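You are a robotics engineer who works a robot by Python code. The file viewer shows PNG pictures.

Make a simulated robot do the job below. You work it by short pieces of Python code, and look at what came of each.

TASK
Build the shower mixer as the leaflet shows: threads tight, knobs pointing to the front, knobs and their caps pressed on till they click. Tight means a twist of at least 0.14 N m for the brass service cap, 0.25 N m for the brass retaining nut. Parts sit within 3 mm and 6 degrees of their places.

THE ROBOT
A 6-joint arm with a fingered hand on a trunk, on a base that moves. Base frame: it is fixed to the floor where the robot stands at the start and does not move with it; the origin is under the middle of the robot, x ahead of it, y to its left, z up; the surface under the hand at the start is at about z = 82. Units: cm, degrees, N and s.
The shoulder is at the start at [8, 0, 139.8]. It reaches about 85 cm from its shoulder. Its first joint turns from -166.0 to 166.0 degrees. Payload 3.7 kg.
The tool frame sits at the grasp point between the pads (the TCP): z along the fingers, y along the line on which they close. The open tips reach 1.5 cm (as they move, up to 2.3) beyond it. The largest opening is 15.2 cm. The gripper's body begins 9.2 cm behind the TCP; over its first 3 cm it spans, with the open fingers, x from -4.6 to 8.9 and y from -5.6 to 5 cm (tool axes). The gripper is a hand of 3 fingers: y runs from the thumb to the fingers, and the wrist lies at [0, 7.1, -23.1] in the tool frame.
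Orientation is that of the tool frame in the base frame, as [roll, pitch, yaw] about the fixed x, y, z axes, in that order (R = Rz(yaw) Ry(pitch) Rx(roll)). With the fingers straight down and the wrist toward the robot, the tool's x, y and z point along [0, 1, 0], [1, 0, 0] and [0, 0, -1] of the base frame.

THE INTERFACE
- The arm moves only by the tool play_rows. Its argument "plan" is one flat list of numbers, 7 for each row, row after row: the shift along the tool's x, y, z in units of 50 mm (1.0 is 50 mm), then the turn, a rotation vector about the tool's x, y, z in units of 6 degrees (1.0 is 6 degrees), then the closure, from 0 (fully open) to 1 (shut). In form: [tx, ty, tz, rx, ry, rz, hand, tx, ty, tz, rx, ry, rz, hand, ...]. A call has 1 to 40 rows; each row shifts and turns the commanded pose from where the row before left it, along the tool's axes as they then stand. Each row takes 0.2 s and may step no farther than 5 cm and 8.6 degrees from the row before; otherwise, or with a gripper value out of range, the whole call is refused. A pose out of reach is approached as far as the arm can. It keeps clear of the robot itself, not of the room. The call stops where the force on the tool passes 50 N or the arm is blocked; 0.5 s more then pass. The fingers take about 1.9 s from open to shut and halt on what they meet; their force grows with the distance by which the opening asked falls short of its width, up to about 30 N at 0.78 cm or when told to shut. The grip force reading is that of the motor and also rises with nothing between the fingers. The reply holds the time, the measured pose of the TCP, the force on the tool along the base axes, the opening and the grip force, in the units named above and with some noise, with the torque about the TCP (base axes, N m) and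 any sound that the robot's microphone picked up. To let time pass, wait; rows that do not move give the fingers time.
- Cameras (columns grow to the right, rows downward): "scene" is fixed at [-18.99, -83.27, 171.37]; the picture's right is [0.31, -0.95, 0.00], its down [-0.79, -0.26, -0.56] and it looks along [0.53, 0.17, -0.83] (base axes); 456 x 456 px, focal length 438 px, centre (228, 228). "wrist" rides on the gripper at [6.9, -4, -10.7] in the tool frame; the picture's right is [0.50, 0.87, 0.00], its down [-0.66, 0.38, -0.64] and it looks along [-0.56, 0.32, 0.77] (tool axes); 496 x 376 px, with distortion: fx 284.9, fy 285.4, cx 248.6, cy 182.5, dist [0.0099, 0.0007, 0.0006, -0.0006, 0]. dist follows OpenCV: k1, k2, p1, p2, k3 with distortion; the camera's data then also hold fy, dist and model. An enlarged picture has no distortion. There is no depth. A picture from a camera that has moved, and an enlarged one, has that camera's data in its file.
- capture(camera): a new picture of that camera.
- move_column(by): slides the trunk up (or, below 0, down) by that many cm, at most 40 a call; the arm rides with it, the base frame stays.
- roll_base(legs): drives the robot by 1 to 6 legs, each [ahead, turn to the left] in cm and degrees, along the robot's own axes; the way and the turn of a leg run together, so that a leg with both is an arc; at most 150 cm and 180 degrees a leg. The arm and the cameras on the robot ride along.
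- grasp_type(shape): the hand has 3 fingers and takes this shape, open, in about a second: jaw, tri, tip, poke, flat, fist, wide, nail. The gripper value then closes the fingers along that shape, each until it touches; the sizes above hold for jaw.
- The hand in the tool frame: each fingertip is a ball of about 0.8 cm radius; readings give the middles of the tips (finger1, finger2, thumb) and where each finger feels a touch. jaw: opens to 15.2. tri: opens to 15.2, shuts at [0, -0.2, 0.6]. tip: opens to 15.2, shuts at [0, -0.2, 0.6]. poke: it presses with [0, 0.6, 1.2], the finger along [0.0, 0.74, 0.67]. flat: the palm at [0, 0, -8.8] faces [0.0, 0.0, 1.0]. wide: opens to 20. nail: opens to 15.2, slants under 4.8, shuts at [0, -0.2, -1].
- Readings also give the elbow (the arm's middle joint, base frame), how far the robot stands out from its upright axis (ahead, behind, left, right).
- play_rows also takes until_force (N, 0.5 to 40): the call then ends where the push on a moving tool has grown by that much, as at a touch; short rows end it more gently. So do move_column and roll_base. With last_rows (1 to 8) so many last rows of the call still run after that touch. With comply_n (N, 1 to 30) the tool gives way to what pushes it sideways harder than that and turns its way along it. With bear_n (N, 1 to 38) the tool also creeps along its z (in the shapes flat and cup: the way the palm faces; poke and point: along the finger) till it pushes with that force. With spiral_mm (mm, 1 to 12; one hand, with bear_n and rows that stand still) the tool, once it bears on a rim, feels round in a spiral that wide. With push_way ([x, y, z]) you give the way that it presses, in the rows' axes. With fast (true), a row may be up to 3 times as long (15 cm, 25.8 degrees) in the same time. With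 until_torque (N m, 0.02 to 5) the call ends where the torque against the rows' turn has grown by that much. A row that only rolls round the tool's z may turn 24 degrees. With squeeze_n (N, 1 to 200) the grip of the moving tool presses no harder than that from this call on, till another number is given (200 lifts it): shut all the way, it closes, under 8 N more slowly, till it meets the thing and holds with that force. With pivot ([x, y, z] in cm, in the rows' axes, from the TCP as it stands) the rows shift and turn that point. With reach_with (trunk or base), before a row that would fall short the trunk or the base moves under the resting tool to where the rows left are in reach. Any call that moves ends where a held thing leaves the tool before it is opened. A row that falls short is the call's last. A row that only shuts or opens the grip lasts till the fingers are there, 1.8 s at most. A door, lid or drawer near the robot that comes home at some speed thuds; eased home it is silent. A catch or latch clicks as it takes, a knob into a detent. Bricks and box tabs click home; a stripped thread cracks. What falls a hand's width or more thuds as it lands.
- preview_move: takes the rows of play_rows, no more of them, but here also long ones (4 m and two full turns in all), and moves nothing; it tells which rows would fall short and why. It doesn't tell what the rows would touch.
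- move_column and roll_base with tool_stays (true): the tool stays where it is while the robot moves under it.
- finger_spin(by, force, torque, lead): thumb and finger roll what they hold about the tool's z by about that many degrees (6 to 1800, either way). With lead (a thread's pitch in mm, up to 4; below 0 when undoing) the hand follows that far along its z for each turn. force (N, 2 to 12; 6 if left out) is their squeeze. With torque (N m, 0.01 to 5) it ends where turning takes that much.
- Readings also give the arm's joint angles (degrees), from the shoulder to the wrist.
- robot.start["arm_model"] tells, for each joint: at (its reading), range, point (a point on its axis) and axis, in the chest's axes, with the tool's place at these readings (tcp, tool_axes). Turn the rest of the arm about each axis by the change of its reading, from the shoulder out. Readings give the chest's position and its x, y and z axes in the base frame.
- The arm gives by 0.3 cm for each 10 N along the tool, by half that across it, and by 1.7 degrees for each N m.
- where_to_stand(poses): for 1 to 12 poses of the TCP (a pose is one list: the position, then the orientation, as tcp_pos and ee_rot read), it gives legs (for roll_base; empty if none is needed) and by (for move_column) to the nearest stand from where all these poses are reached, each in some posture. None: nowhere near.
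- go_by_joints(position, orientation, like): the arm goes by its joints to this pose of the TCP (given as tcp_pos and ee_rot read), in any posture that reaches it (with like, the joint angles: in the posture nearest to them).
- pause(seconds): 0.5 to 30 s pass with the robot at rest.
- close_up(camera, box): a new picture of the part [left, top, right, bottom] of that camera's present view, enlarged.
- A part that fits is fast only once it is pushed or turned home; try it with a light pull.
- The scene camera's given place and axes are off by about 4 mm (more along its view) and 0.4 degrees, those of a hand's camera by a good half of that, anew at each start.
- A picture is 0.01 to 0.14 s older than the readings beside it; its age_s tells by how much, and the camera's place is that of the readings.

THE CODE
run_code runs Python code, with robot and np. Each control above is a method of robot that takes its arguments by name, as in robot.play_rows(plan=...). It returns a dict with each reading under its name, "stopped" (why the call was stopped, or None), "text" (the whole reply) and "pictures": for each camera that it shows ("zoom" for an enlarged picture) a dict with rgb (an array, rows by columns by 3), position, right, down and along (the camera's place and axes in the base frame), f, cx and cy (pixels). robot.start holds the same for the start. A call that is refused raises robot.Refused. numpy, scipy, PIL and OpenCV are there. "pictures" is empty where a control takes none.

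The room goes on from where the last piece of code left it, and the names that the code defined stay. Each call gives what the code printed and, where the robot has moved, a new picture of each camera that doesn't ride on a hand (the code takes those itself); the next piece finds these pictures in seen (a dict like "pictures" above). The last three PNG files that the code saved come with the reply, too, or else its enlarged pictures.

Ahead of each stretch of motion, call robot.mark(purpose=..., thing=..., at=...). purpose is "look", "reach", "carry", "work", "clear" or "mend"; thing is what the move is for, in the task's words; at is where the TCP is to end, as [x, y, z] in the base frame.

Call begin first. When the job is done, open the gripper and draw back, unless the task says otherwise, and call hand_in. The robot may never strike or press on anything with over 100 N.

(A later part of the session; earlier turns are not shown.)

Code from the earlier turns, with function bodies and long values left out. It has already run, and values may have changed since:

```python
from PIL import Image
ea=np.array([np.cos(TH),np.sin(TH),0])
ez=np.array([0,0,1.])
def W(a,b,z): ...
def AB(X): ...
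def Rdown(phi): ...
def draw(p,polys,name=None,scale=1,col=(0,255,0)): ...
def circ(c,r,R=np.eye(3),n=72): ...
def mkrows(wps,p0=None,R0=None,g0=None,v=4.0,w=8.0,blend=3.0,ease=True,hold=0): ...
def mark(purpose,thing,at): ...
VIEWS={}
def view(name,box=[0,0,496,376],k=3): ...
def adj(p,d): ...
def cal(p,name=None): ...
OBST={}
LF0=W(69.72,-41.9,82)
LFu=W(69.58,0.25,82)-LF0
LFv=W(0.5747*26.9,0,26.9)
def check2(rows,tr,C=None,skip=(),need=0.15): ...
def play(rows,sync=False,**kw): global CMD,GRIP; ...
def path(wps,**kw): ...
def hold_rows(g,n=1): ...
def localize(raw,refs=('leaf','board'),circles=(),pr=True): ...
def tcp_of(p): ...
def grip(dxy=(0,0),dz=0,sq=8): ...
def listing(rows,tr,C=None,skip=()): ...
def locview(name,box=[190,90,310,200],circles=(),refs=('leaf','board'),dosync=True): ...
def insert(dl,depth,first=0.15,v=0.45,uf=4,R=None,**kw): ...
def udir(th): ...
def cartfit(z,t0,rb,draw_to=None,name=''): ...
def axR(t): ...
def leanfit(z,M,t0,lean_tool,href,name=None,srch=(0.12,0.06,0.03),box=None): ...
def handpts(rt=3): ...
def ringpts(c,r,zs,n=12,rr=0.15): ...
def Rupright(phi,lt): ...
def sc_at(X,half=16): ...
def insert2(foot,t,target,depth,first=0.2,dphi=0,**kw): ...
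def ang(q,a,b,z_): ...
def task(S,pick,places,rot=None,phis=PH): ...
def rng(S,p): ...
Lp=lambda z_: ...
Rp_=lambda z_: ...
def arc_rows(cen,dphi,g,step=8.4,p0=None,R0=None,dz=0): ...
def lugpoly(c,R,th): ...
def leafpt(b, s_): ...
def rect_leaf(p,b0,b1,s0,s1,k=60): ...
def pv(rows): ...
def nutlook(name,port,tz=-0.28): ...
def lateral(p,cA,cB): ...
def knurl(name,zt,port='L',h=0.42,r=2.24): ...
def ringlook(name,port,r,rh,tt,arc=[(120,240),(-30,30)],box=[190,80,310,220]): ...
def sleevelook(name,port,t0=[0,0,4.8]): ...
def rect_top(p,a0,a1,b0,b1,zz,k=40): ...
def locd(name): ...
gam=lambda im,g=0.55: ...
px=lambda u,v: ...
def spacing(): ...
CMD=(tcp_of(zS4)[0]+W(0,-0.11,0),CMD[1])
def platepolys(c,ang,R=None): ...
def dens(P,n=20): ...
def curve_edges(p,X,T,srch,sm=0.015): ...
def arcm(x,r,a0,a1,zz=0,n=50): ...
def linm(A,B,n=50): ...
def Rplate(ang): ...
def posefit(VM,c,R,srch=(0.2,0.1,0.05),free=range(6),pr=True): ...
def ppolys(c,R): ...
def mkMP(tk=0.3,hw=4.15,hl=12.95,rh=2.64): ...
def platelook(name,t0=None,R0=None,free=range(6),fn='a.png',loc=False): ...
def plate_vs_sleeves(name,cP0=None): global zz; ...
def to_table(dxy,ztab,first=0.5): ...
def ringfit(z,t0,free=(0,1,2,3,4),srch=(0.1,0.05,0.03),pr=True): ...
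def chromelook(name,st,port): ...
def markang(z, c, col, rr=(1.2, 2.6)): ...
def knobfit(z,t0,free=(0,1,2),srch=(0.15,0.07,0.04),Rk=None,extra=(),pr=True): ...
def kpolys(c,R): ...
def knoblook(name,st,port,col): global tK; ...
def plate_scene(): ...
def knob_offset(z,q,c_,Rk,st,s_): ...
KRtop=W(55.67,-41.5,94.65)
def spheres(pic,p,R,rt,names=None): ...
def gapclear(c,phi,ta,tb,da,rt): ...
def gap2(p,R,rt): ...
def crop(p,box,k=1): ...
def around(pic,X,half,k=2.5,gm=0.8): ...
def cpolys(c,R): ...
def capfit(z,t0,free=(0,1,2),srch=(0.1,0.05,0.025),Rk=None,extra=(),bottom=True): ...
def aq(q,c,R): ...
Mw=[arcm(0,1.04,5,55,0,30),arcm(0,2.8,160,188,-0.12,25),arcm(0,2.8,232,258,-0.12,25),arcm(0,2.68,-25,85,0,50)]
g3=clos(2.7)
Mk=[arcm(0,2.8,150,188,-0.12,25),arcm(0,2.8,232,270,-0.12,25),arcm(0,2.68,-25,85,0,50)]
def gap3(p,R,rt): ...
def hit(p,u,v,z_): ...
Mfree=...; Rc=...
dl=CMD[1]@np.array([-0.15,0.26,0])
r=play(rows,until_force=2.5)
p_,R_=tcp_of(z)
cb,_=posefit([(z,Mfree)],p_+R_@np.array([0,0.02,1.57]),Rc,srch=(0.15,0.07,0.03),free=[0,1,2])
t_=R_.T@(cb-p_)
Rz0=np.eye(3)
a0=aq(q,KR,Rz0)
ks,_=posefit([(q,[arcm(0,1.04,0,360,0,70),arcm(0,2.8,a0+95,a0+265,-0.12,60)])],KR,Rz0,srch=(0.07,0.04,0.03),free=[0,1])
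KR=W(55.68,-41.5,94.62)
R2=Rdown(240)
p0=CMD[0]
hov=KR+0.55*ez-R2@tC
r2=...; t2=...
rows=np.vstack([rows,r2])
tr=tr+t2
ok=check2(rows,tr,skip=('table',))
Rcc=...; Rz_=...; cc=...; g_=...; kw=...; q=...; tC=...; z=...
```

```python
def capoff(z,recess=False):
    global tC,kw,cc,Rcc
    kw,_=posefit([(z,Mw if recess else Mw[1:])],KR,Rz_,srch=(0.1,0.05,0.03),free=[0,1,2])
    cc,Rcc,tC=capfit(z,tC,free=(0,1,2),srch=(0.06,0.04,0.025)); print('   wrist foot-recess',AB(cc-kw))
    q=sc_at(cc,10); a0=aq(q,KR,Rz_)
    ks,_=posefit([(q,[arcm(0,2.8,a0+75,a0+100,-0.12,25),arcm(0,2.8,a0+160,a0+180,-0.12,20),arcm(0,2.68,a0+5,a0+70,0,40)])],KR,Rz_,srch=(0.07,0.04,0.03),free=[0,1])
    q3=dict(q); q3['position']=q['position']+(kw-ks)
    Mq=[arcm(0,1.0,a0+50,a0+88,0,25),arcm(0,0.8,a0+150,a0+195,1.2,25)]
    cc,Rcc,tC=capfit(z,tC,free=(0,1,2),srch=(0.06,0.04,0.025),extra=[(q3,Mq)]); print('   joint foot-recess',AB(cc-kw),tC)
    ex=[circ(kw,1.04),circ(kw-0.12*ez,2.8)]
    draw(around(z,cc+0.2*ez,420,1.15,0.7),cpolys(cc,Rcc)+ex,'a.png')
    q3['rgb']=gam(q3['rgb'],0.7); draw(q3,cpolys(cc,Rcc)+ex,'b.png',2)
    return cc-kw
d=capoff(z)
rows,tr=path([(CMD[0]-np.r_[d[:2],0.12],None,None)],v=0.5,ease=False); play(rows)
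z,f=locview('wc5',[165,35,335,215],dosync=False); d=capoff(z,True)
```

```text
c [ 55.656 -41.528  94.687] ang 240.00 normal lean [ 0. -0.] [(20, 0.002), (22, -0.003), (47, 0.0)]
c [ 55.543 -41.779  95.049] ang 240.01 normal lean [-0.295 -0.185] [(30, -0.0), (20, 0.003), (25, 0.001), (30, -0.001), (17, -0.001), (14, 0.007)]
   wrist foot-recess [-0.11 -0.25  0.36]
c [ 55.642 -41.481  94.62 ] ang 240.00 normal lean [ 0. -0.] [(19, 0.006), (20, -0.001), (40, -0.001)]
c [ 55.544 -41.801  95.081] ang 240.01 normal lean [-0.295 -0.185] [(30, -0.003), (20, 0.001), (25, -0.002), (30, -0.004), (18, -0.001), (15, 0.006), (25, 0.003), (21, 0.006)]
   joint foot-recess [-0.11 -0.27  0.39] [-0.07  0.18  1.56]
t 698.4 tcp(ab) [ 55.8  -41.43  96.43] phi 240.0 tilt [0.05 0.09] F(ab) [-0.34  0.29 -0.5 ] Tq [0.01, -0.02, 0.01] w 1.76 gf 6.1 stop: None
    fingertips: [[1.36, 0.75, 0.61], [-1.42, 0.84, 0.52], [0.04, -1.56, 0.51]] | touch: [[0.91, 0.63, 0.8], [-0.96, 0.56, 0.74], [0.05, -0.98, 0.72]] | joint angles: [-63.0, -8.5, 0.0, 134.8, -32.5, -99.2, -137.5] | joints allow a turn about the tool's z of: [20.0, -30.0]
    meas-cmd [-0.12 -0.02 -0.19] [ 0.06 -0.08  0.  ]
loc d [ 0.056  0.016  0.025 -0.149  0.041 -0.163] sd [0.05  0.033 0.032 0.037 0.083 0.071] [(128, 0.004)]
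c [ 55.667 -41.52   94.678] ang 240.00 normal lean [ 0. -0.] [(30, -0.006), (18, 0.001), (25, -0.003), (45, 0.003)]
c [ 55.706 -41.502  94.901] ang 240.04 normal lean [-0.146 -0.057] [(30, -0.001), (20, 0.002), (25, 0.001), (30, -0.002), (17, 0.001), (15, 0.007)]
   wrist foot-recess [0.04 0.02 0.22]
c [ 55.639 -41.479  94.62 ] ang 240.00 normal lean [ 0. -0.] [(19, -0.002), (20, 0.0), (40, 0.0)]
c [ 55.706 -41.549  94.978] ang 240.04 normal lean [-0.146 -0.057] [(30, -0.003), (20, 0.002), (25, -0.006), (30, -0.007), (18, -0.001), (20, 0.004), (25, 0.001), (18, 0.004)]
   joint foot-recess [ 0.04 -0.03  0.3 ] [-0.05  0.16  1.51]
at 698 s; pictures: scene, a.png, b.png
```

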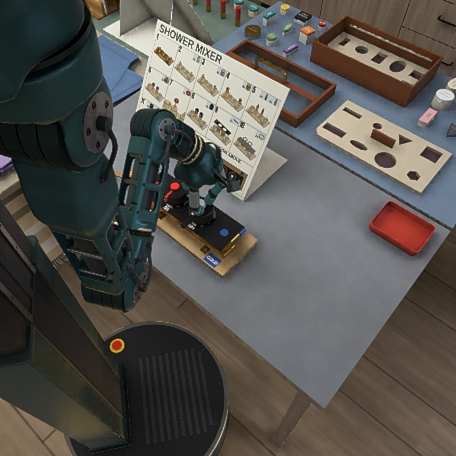

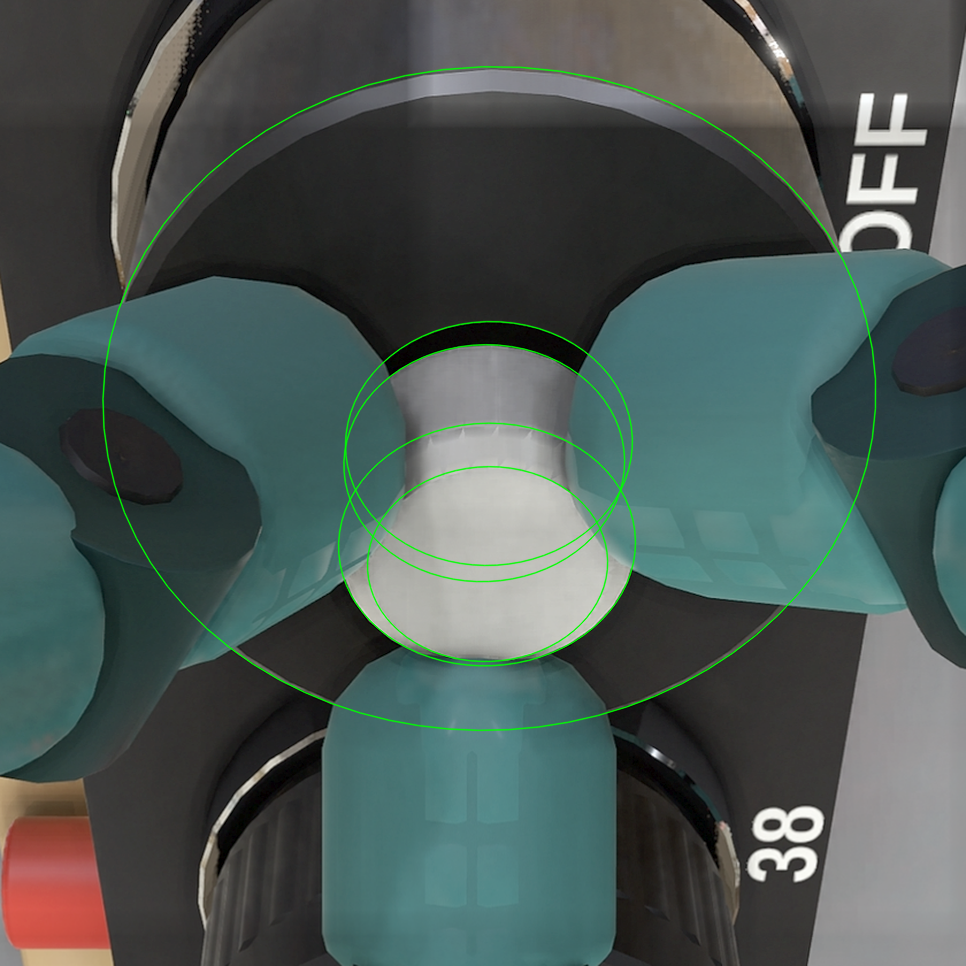

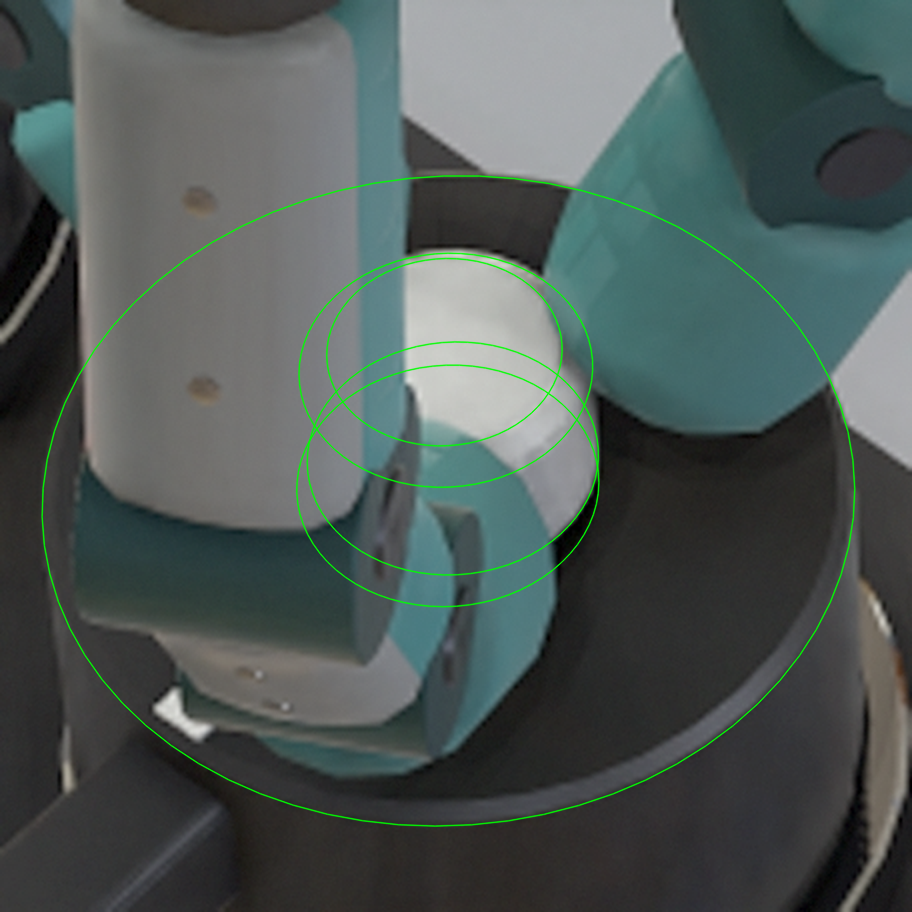

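```python
r=insert(W(-0.035,0.005,0),0.95,first=0.1,v=0.18,uf=3)
z,f=locview('wc6',[165,45,335,215],dosync=False); p_,R_=tcp_of(z); print(AB(p_))
kw,_=posefit([(z,Mw[1:])],kw,Rz_,srch=(0.07,0.04,0.03),free=[0,1,2])
cc,Rcc,t_=capfit(z,tC,free=(0,1,2,3,4),bottom=False,srch=(0.05,0.025)); print('in tool',t_,'foot-recess',AB(cc-kw))
draw(around(z,cc+0.2*ez,300,1.6,0.6),cpolys(cc,Rcc)[1:]+[circ(kw,1.04)],'a.png')
q2=sc_at(cc+0.5*ez,7); Image.fromarray(gam(q2['rgb'],0.6)).resize((800,800),Image.LANCZOS).save('c.png')
```

```text
shift [-0.04  0.01  0.  ] rows 1 5
t 700.1 tcp(ab) [ 55.79 -41.45  95.93] phi 240.0 tilt [0.1  0.17] F(ab) [ 0.25 -0.33  1.  ] Tq [0.0, 0.01, 0.03] w 1.75 gf 5.4 stop: stopped in row 6: the force on the tool changed by as much as was asked; the commanded pose now lies on the row's line, as far along as the tool got
    fingertips: [[1.36, 0.76, 0.43], [-1.42, 0.84, 0.52], [0.04, -1.56, 0.51]] | touch: [[0.88, 0.52, 0.71], [-0.86, 0.62, 0.7], [0.08, -0.91, 0.7]] | joint angles: [-63.0, -9.0, 0.0, 134.0, -32.4, -98.1, -136.8] | joints allow a turn about the tool's z of: [30.0, -30.0] | stopped in row 6: the force on the tool changed by as much as was asked; the commanded pose now lies on the row's line, as far along as the tool got
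    meas-cmd [-0.1  -0.06  0.26] [ 0.12 -0.16  0.  ]
loc d [ 0.102 -0.069  0.04  -0.175  0.011 -0.136] sd [0.052 0.034 0.034 0.038 0.087 0.075] [(116, 0.004)]
[ 55.82 -41.67  95.99]
c [ 55.67  -41.524  94.685] ang 240.00 normal lean [ 0. -0.] [(20, 0.002), (24, -0.002), (45, 0.0)]
c [ 55.704 -41.481  94.414] ang 240.03 normal lean [-0.566 -0.39 ] [(20, 0.001), (26, -0.001), (29, -0.001), (14, 0.005), (20, 0.007)]
in tool [-0.1   0.19  1.58] foot-recess [ 0.03  0.04 -0.27]
at 700 s; pictures: scene, a.png, c.png
```

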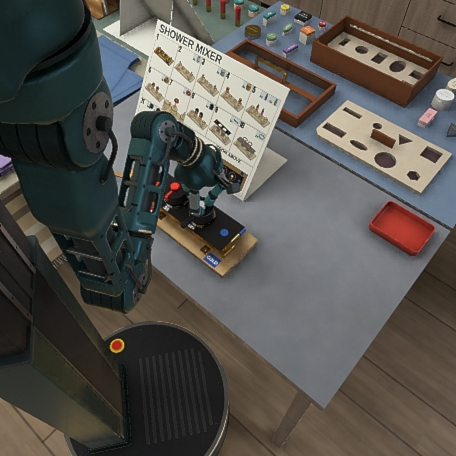

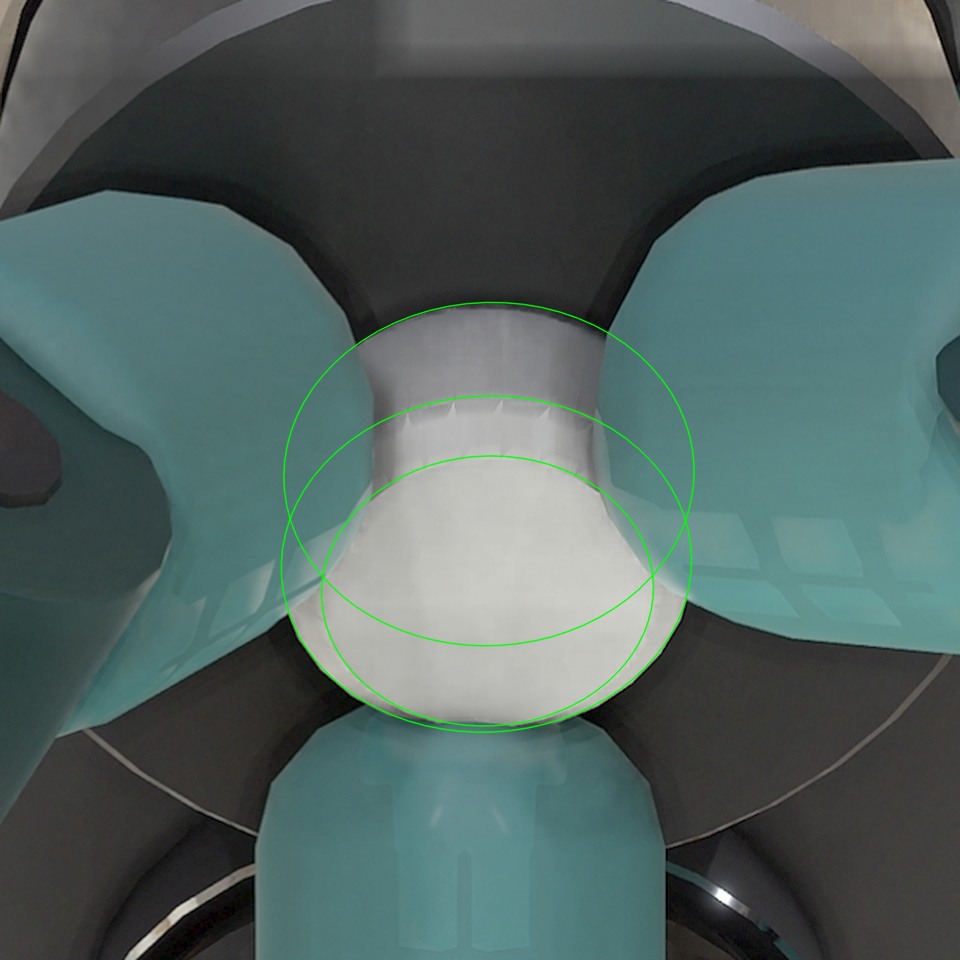

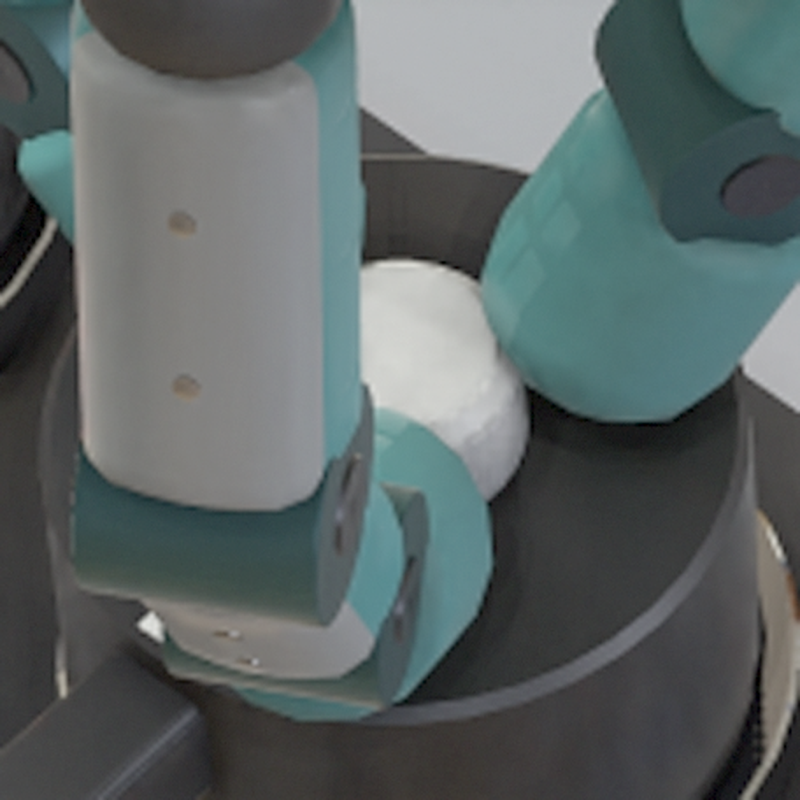

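```python
HELD=None; HP=None; off=CMD[0]-p_
mark('work','white cap',np.r_[kw[:2],97.0])
play(hold_rows(g3))
pp=np.r_[kw[:2],97.45]+off
rows,tr=path([(CMD[0]+0.7*ez,None,g3),(pp,None,g3)],v=1.0,blend=0.3); play(rows)
z,f=locview('wc7',[165,45,335,215],dosync=False); p_,R_=tcp_of(z); print(AB(p_))
kw,_=posefit([(z,Mk)],kw,Rz_,srch=(0.07,0.04,0.03),free=[0,1,2])
cc,Rcc,t_=capfit(z,R_.T@(kw-0.25*ez-p_),free=(0,1,2,3,4),bottom=False,Rk=Rz_,srch=(0.1,0.05,0.03)); print('foot-recess',AB(cc-kw))
cz,_=posefit([(z,[arcm(0,1.0,5,55,0,40)])],kw+0.8*ez,Rz_,srch=(0.06,0.03,0.02),free=[2]); print('crease above top',cz[2]-kw[2])
draw(around(z,cc+0.5*ez,250,1.6,0.6),cpolys(cc,Rcc)[1:]+[circ(kw,1.04)],'a.png')
if Rcc[2,2]>np.cos(np.radians(6)) and np.linalg.norm((cc-kw)[:2])<0.15:
    play(hold_rows(1.0),squeeze_n=15)
    r=insert(np.r_[(kw-p_)[:2],0],1.4,first=0.15,v=0.2,uf=9)
    z,f=locview('wc8',[165,45,335,215],dosync=False); p_,R_=tcp_of(z); print(AB(p_))
    kw,_=posefit([(z,[arcm(0,2.68,-25,85,0,50),arcm(0,1.04,-15,75,0,40),arcm(0,2.8,150,188,-0.12,25),arcm(0,2.8,232,270,-0.12,25)])],kw,Rz_,srch=(0.05,0.03,0.02),free=[0,1,2])
    cz,_=posefit([(z,[arcm(0,1.0,5,55,0,40)])],kw+0.62*ez,Rz_,srch=(0.06,0.03,0.02),free=[2]); print('crease above top',cz[2]-kw[2])
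    draw(around(z,kw+0.5*ez,200,2,0.6),[circ(kw,1.04),circ(cz,1.0)],'b.png')
```

```text
t 701.5 tcp(ab) [ 55.77 -41.45  95.9 ] phi 240.0 tilt [0.1  0.17] F(ab) [ 0.54 -0.75  0.3 ] Tq [0.02, 0.01, -0.01] w 2.71 gf 0.1 stop: None
    mean force: [0.13, 0.12, 1.34] | fingertips: [[1.91, 1.05, 0.6], [-1.84, 0.95, 0.54], [0.0, -1.89, 0.56]] | touch: [[1.73, 0.99, 1.47], [-1.66, 1.12, 1.52], -] | joint angles: [-63.0, -9.0, 0.0, 133.9, -32.4, -98.0, -136.8] | joints allow a turn about the tool's z of: [30.0, -30.0] | heard: snap
    meas-cmd [-0.01  0.01 -0.03] [0. 0. 0.]
t 702.4 tcp(ab) [ 55.7  -41.23  97.41] phi 240.0 tilt [0.24 0.21] F(ab) [-0.02 -0.45  0.  ] Tq [0.01, -0.01, -0.05] w 2.84 gf 0.1 stop: None
    fingertips: [[1.91, 1.05, 0.6], [-1.9, 1.06, 0.51], [-0.02, -2.1, 0.52]] | joint angles: [-63.8, -7.7, 0.0, 136.3, -33.1, -101.4, -138.2] | joints allow a turn about the tool's z of: [20.0, -30.0]
    meas-cmd [0.06 0.08 0.02] [-0.02 -0.14 -0.  ]
loc d [ 0.045 -0.098 -0.094 -0.028 -0.069 -0.055] sd [0.051 0.032 0.03  0.039 0.078 0.061] [(154, 0.004)]
[ 55.64 -41.41  97.41]
c [ 55.663 -41.519  94.674] ang 240.00 normal lean [ 0. -0.] [(15, 0.003), (19, -0.002), (42, -0.0)]
c [ 55.694 -41.481  94.416] ang 240.00 normal lean [ 0.356 -0.405] [(20, 0.001), (30, -0.001), (30, -0.001), (20, 0.009), (14, 0.008)]
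foot-recess [ 0.03  0.04 -0.26]
c [ 55.663 -41.519  95.454] ang 240.00 normal lean [ 0. -0.] [(40, -0.0)]
crease above top 0.7809767476002065
t 703.9 tcp(ab) [ 55.71 -41.26  97.38] phi 240.0 tilt [0.1  0.17] F(ab) [-0.41  0.69 -0.8 ] Tq [0.01, -0.01, 0.0] w 0.03 gf 14.8 stop: None
    mean force: [-0.22, -0.14, 0.07] | fingertips: [[0.64, 0.26, 0.65], [-0.53, 0.39, 0.62], [0.02, -0.76, 0.63]] | joint angles: [-63.8, -7.7, 0.0, 136.2, -33.1, -101.4, -138.3] | joints allow a turn about the tool's z of: [20.0, -30.0]
    meas-cmd [ 0.08  0.05 -0.01] [0. 0. 0.]
  shift [ 0.02 -0.11  0.  ] rows 1 7
t 705.5 tcp(ab) [ 55.56 -41.64  96.97] phi 240.0 tilt [0.1  0.17] F(ab) [0.42 0.29 2.1 ] Tq [-0.01, -0.01, -0.02] w 0.03 gf 14.7 stop: stopped in row 6: the force on the tool changed by as much as was asked; the commanded pose now lies on the row's line, as far along as the tool got
    fingertips: [[0.55, 0.27, 0.61], [-0.59, 0.29, 0.58], [-0.06, -0.54, 0.61]] | joint angles: [-63.3, -8.3, 0.0, 136.0, -32.8, -100.6, -138.1] | joints allow a turn about the tool's z of: [20.0, -30.0] | stopped in row 6: the force on the tool changed by as much as was asked; the commanded pose now lies on the row's line, as far along as the tool got
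    meas-cmd [-0.09 -0.22  0.98] [0. 0. 0.]
loc d [ 0.03   0.01  -0.002 -0.002 -0.027 -0.114] sd [0.043 0.035 0.032 0.033 0.077 0.077] [(108, 0.004)]
[ 55.61 -41.64  97.06]
c [ 55.66  -41.561  94.772] ang 240.00 normal lean [ 0. -0.] [(37, 0.0), (30, -0.001), (17, 0.0), (17, -0.0)]
c [ 55.66  -41.561  95.501] ang 240.00 normal lean [ 0. -0.] [(34, -0.0)]
crease above top 0.7287315804151291
at 706 s; pictures: scene, a.png, b.png
```

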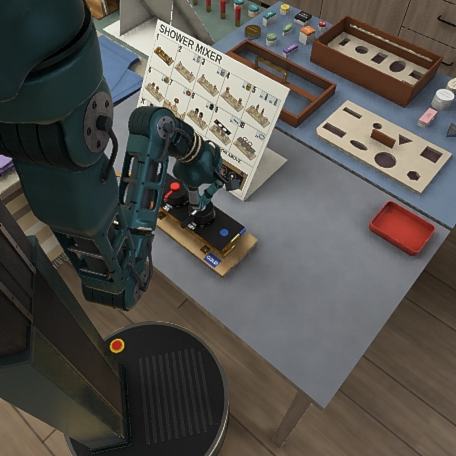

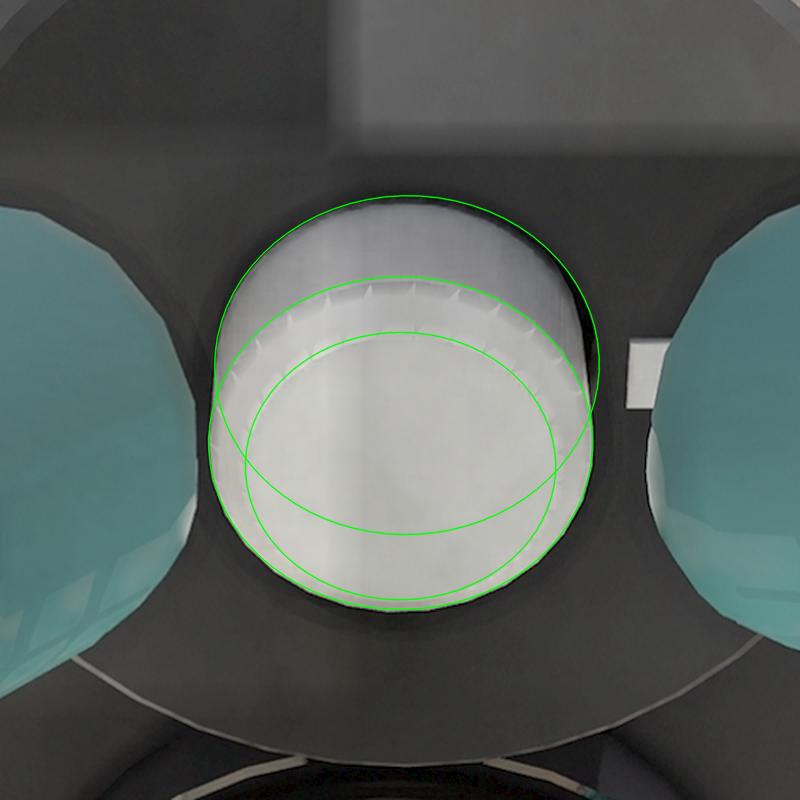

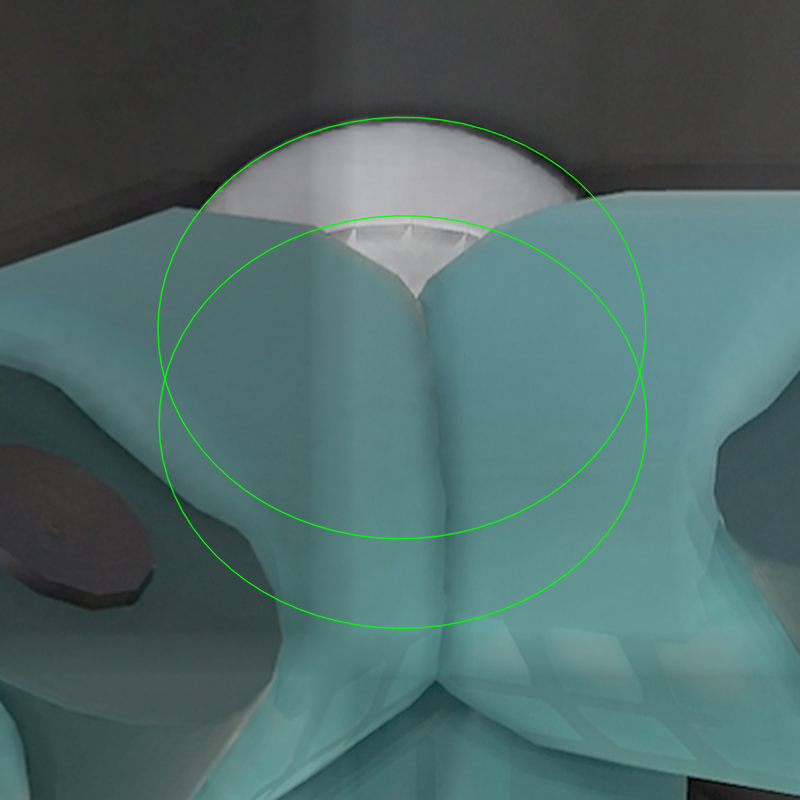

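```python
r=play(np.array([[0,0,0.14/5,0,0,0,1.0]]*7),until_force=15)
z,f=locview('wc9',[165,45,335,215],dosync=False); p_,R_=tcp_of(z); print(AB(p_))
kw,_=posefit([(z,[arcm(0,2.68,-25,85,0,50),arcm(0,1.04,-15,75,0,40),arcm(0,2.8,150,188,-0.12,25),arcm(0,2.8,232,270,-0.12,25)])],kw,Rz_,srch=(0.05,0.03,0.02),free=[0,1,2])
cz,_=posefit([(z,[arcm(0,1.0,12,48,0,40)])],kw+0.7*ez,Rz_,srch=(0.08,0.03,0.02),free=[2]); print('crease above top',cz[2]-kw[2])
draw(around(z,kw+0.5*ez,200,2,0.6),[circ(kw,1.04),circ(cz,1.0)],'b.png')
```

```text
t 707.3 tcp(ab) [ 55.6  -41.63  96.96] phi 240.0 tilt [0.19 0.12] F(ab) [ 0.41 -0.69  2.7 ] Tq [0.0, 0.01, 0.0] w 0.03 gf 14.8 stop: stopped in row 6: the force on the tool changed by as much as was asked; the commanded pose now lies on the row's line, as far along as the tool got
    fingertips: [[0.57, 0.3, 0.59], [-0.59, 0.29, 0.58], [-0.06, -0.54, 0.61]] | joint angles: [-63.4, -8.1, 0.0, 135.8, -32.9, -100.5, -138.1] | joints allow a turn about the tool's z of: [20.0, -30.0] | stopped in row 6: the force on the tool changed by as much as was asked; the commanded pose now lies on the row's line, as far along as the tool got
    meas-cmd [0.04 0.   0.97] [-0.08 -0.06 -0.  ]
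loc d [ 0.023  0.012  0.001  0.015 -0.025 -0.11 ] sd [0.043 0.035 0.032 0.033 0.077 0.077] [(110, 0.004)]
[ 55.65 -41.64  97.06]
c [ 55.66  -41.589  94.852] ang 240.00 normal lean [ 0. -0.] [(35, 0.001), (38, -0.002), (16, -0.001), (14, -0.001)]
c [ 55.66  -41.589  95.627] ang 240.00 normal lean [ 0. -0.] [(40, 0.0)]
crease above top 0.7750613562862725
at 707 s; pictures: scene, b.png
```

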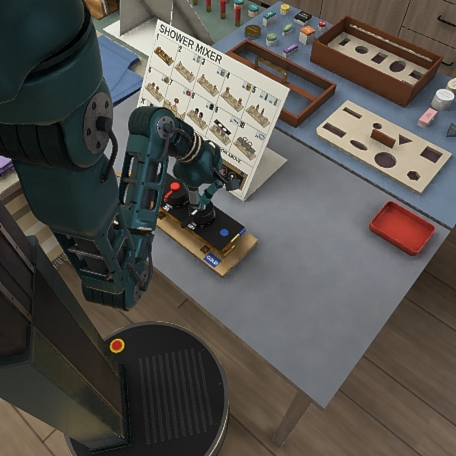

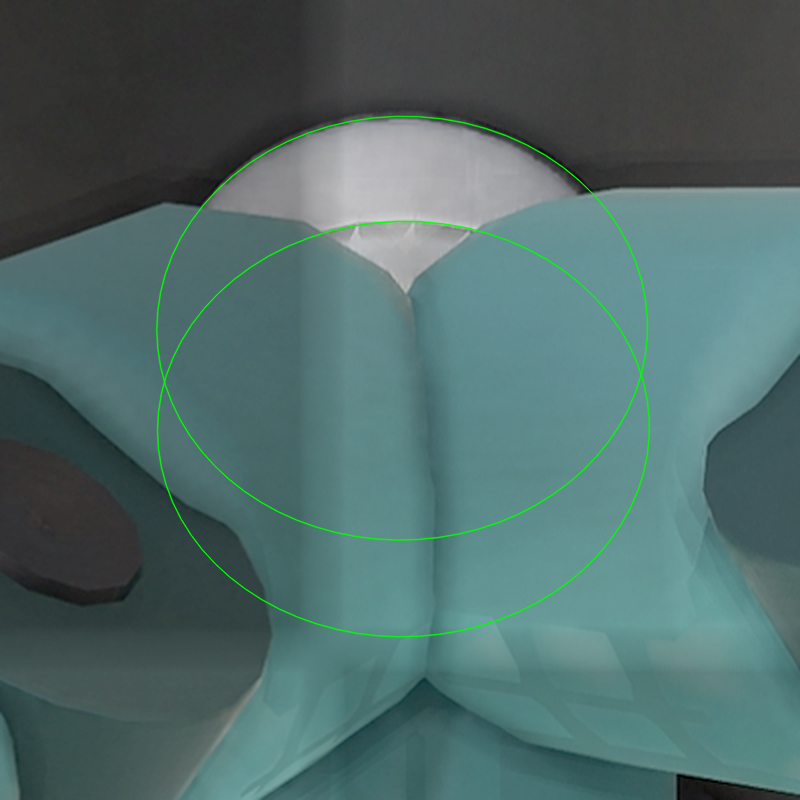

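```python
off=CMD[0]-p_
tgt=np.r_[W(55.69,-41.49,0)[:2],0]-R_@np.array([-0.05,0.1,0]); tgt[2]=0
rows,tr=path([(CMD[0]+0.25*ez,None,1.0)],v=0.5,ease=False)
rows=np.vstack([rows,hold_rows(g3)]); play(rows)
dl=np.r_[(tgt+off-CMD[0])[:2],0]
r=insert(dl,1.5,first=0.35,v=0.28,uf=2.5)
z,f=locview('wc10',[165,45,335,215],dosync=False); p_,R_=tcp_of(z); print(AB(p_))
kw,_=posefit([(z,Mk)],KR+0.05*ez,Rz_,srch=(0.07,0.04,0.03),free=[0,1,2])
cc,Rcc,t_=capfit(z,R_.T@(kw-0.25*ez-p_),free=(0,1,2,3,4),bottom=False,Rk=Rz_,srch=(0.1,0.05,0.03)); print('foot-recess',AB(cc-kw),t_)
draw(around(z,cc+0.5*ez,250,1.8,0.6),cpolys(cc,Rcc)[1:]+[circ(kw,1.04)],'a.png')
```

```text
t 708.3 tcp(ab) [ 55.7  -41.53  97.22] phi 240.0 tilt [0.1  0.17] F(ab) [0.54 0.02 0.1 ] Tq [0.0, 0.01, 0.0] w 2.61 gf 0.1 stop: None
    fingertips: [[1.87, 1.08, 0.6], [-1.77, 1.09, 0.58], [0.01, -2.25, 0.51]] | joint angles: [-63.3, -8.0, 0.0, 136.2, -32.8, -100.9, -138.3] | joints allow a turn about the tool's z of: [20.0, -30.0]
    meas-cmd [0.1  0.1  0.01] [0.08 0.06 0.  ]
  shift [0.11 0.05 0.  ] rows 1 5
t 710.2 tcp(ab) [ 55.7  -41.51  96.06] phi 240.0 tilt [0.19 0.12] F(ab) [0.33 0.25 0.3 ] Tq [-0.01, -0.02, 0.0] w 2.7 gf 0.2 stop: stopped in row 6: the force on the tool changed by as much as was asked; the commanded pose now lies on the row's line, as far along as the tool got
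    fingertips: [[1.87, 1.08, 0.6], [-1.87, 1.12, 0.61], [0.01, -2.25, 0.51]] | joint angles: [-63.4, -9.0, 0.0, 134.1, -32.6, -98.3, -136.6] | joints allow a turn about the tool's z of: [30.0, -30.0] | stopped in row 6: the force on the tool changed by as much as was asked; the commanded pose now lies on the row's line, as far along as the tool got
    meas-cmd [-0.01  0.07  0.35] [0. 0. 0.]
loc d [ 0.019 -0.098 -0.055 -0.032 -0.022 -0.076] sd [0.058 0.036 0.036 0.045 0.09  0.071] [(120, 0.004)]
[ 55.74 -41.56  96.01]
c [ 55.666 -41.521  94.667] ang 240.00 normal lean [ 0. -0.] [(25, 0.001), (25, -0.001), (41, 0.0)]
c [ 55.702 -41.462  94.396] ang 240.00 normal lean [-0.159 -0.569] [(20, 0.002), (30, -0.001), (30, -0.001), (17, 0.011), (20, 0.009)]
foot-recess [ 0.04  0.06 -0.27] [-0.06  0.09  1.61]
at 710 s; pictures: scene, a.png
```

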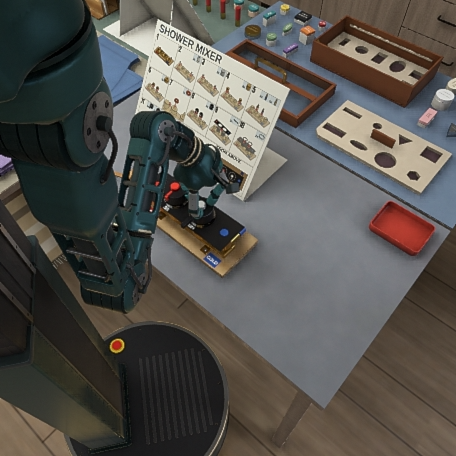

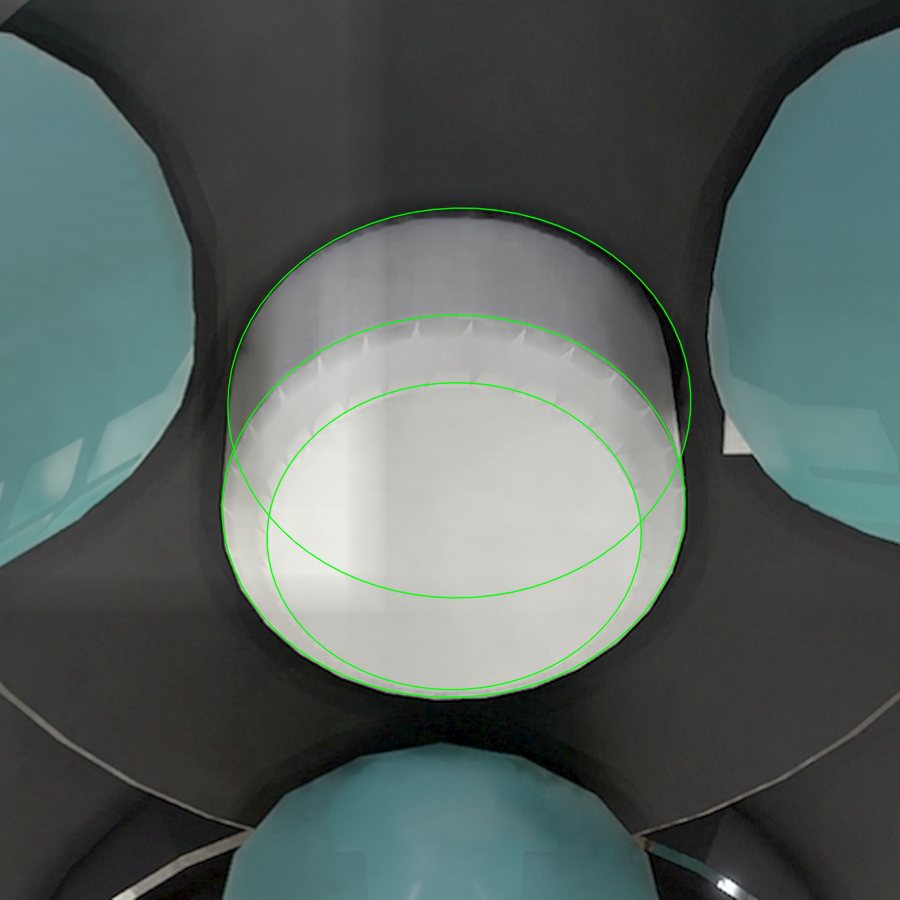

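```python
grip(sq=9)
r=play(np.array([[0,0,-0.06/5,0,0,0,1.0]]*5),until_force=3)
z,f=locview('wc11',[165,45,335,215],dosync=False); p_,R_=tcp_of(z); print(AB(p_))
kw,_=posefit([(z,Mw[1:])],KR+0.05*ez,Rz_,srch=(0.07,0.04,0.03),free=[0,1,2])
cc,Rcc,t_=capfit(z,R_.T@(kw+W(0.04,0.05,-0.25)-p_),free=(0,1,2,3,4),bottom=False,Rk=Rz_,srch=(0.08,0.04,0.03)); print('foot-recess',AB(cc-kw),t_)
draw(around(z,cc+0.5*ez,250,1.8,0.6),cpolys(cc,Rcc)[1:]+[circ(kw,1.04)],'a.png')
```

```text
t 711.0 tcp(ab) [ 55.73 -41.48  96.04] phi 240.0 tilt [0.19 0.12] F(ab) [1.1  0.48 3.1 ] Tq [-0.06, 0.01, 0.02] w 1.35 gf 2.7 stop: None
    mean force: [0.36, -0.28, 1.01] | fingertips: [[1.47, 0.9, 0.63], [-1.39, 0.84, 0.7], [-0.07, -1.61, 0.71]] | touch: [[0.95, 0.58, 0.79], [-0.9, 0.53, 0.84], [0.08, -1.27, 1.22]] | joint angles: [-63.4, -9.0, 0.0, 134.1, -32.6, -98.3, -136.6] | joints allow a turn about the tool's z of: [30.0, -30.0]
    meas-cmd [ 0.03  0.03 -0.02] [0. 0. 0.]
    tips (array([0.06, 0.04, 0.68]), np.float64(1.6541626529653946))
t 712.3 tcp(ab) [ 55.7  -41.46  96.02] phi 240.0 tilt [0.19 0.12] F(ab) [ 1.64  2.24 -0.3 ] Tq [0.01, -0.04, 0.0] w 1.56 gf 9.2 stop: stopped in row 4: the force on the tool changed by as much as was asked; the commanded pose now lies on the row's line, as far along as the tool got
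    fingertips: [[1.36, 0.87, 0.55], [-1.24, 0.77, 0.64], [0.04, -1.51, 0.6]] | touch: [[0.9, 0.67, 0.85], [-0.85, 0.53, 0.73], [0.12, -0.98, 0.77]] | joint angles: [-63.3, -9.0, 0.0, 134.2, -32.5, -98.4, -136.7] | joints allow a turn about the tool's z of: [30.0, -30.0] | stopped in row 4: the force on the tool changed by as much as was asked; the commanded pose now lies on the row's line, as far along as the tool got
    meas-cmd [-0.    0.05 -0.34] [0. 0. 0.]
loc d [ 0.024 -0.096 -0.06  -0.023 -0.031 -0.097] sd [0.05  0.034 0.034 0.037 0.084 0.076] [(110, 0.003)]
[ 55.76 -41.56  96.06]
c [ 55.666 -41.526  94.673] ang 240.00 normal lean [ 0. -0.] [(20, 0.003), (23, -0.003), (47, -0.0)]
c [ 55.704 -41.4    94.291] ang 239.98 normal lean [-0.882  2.608] [(20, -0.0), (24, -0.001), (27, -0.001), (14, 0.0), (20, 0.002)]
foot-recess [ 0.04  0.13 -0.38] [-0.11  0.13  1.77]
at 712 s; pictures: scene, a.png
```

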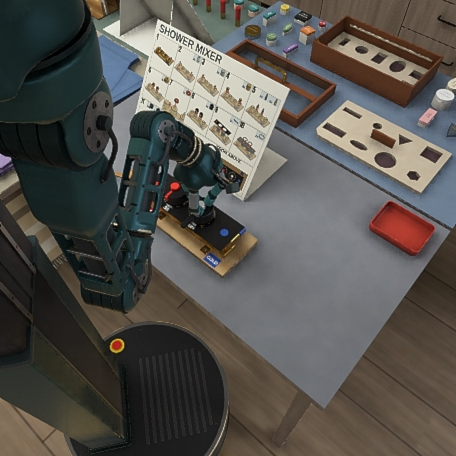

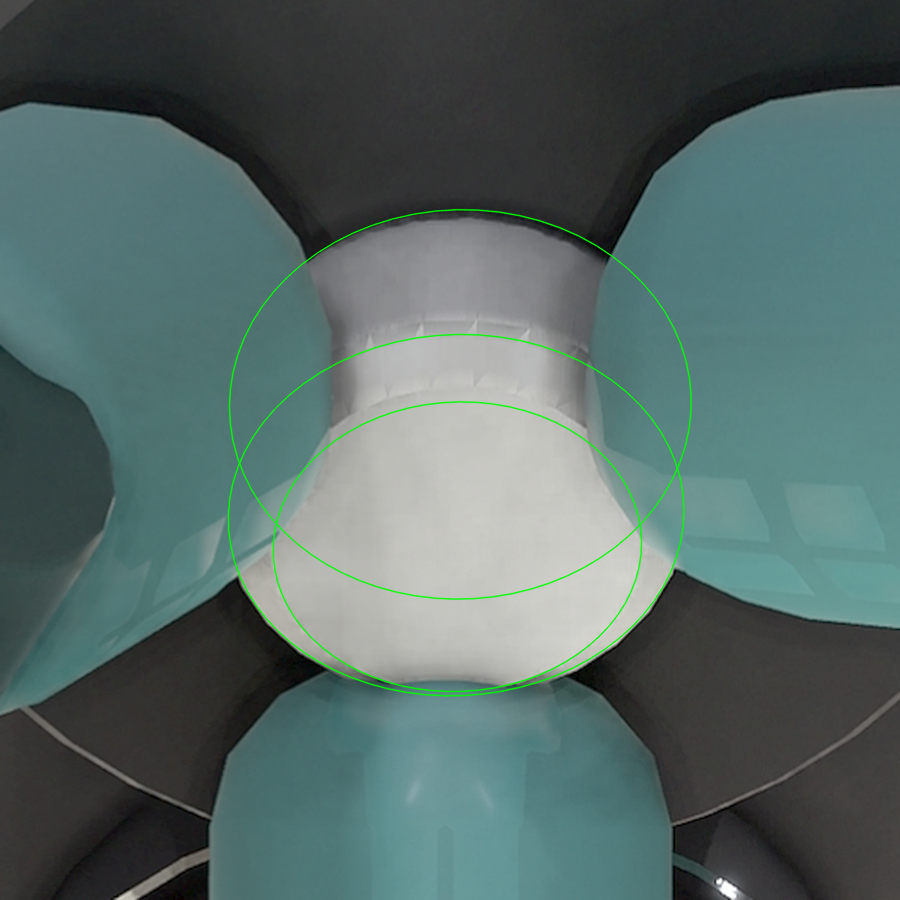

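```python
r=play(np.array([[0,0,-0.065/5,0,0,0,1.0]]*2+[[0,0,0,0,0,0,1.0]]*3))
z,f=locview('wc12',[165,45,335,215],dosync=False); p_,R_=tcp_of(z); print(AB(p_))
kw,_=posefit([(z,Mw[1:])],KR+0.05*ez,Rz_,srch=(0.07,0.04,0.03),free=[0,1,2])
cc,Rcc,t_=capfit(z,R_.T@(kw+W(0.04,0.05,-0.26)-p_),free=(0,1,2),bottom=False,Rk=Rz_,srch=(0.04,0.03)); print('foot-recess',AB(cc-kw),t_)
draw(around(z,cc+0.5*ez,250,1.8,0.6),cpolys(cc,Rcc)[1:]+[circ(kw,1.04)],'a.png')
```

```text
t 714.2 tcp(ab) [ 55.76 -41.47  96.27] phi 240.1 tilt [0.19 0.12] F(ab) [0.43 1.28 2.7 ] Tq [0.0, -0.01, 0.02] w 1.48 gf 5.2 stop: None
    mean force: [0.82, 0.41, 0.18] | fingertips: [[1.12, 0.63, 0.43], [-0.97, 0.64, 0.53], [-0.04, -1.16, 0.48]] | touch: [[0.8, 0.52, 1.14], [-0.74, 0.4, 1.02], [0.07, -0.84, 0.91]] | joint angles: [-63.3, -8.8, 0.0, 134.7, -32.6, -98.9, -137.1] | joints allow a turn about the tool's z of: [20.0, -30.0]
    meas-cmd [ 0.06 -0.02  0.12] [-0.  -0.   0.1]
loc d [-0.047 -0.026 -0.052 -0.08  -0.089 -0.119] sd [0.05  0.035 0.034 0.036 0.084 0.077] [(112, 0.003)]
[ 55.75 -41.59  96.39]
c [ 55.663 -41.523  94.669] ang 240.00 normal lean [ 0. -0.] [(10, 0.007), (23, -0.004), (44, 0.0)]
c [ 55.704 -41.427  94.354] ang 240.00 normal lean [ 0. -0.] [(19, 0.0), (26, 0.001), (23, 0.0), (11, -0.002), (8, 0.002)]
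foot-recess [ 0.04  0.1  -0.32] [-0.1   0.13  2.04]
at 714 s; pictures: scene, a.png
```

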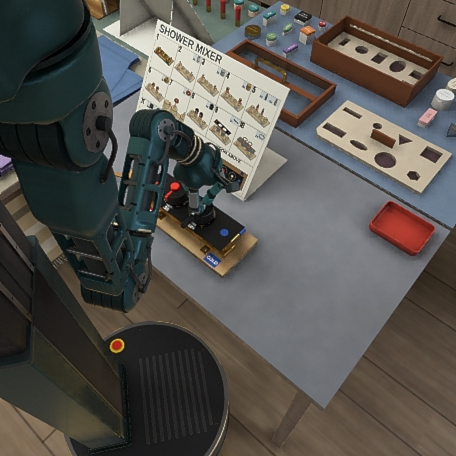

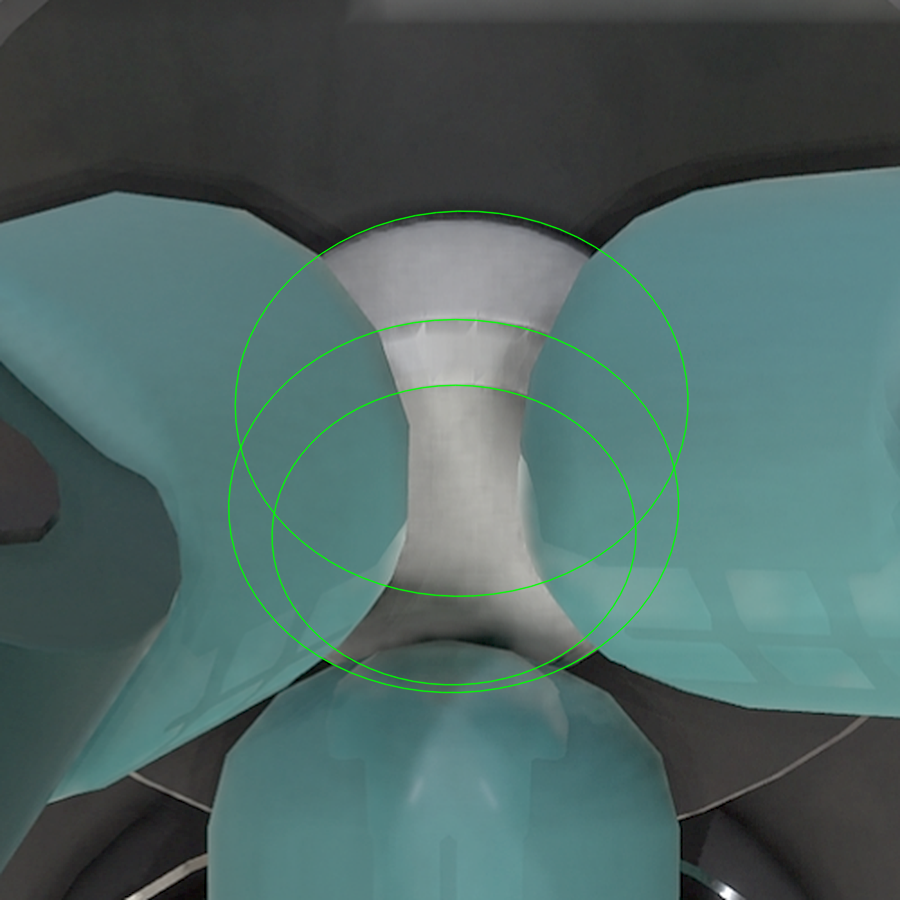

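```python
print(LF0,LFu,LFv,AB(LF0),AB(LFu),AB(LFv))
Image.fromarray(gam(f['rgb'],0.7)).resize((992,752),Image.LANCZOS).save('a.png')
fw=adj(cal(VIEWS['wc1f']),localize(VIEWS['wc1f'],refs=('leaf','board')))
Image.fromarray(gam(fw['rgb'],0.7)).resize((992,752),Image.LANCZOS).save('b.png')
```

```text
[ 47.23 -66.23  82.  ] [16.68 38.71  0.  ] [14.18 -6.16 26.9 ] [ 69.72 -41.9   82.  ] [-0.14 42.15  0.  ] [15.46 -0.   26.9 ]
loc d [ 0.029 -0.107  0.065 -0.019 -0.098  0.081] sd [0.043 0.044 0.032 0.138 0.155 0.117] [(62, 0.003)]
at 714 s; pictures: a.png, b.png
```

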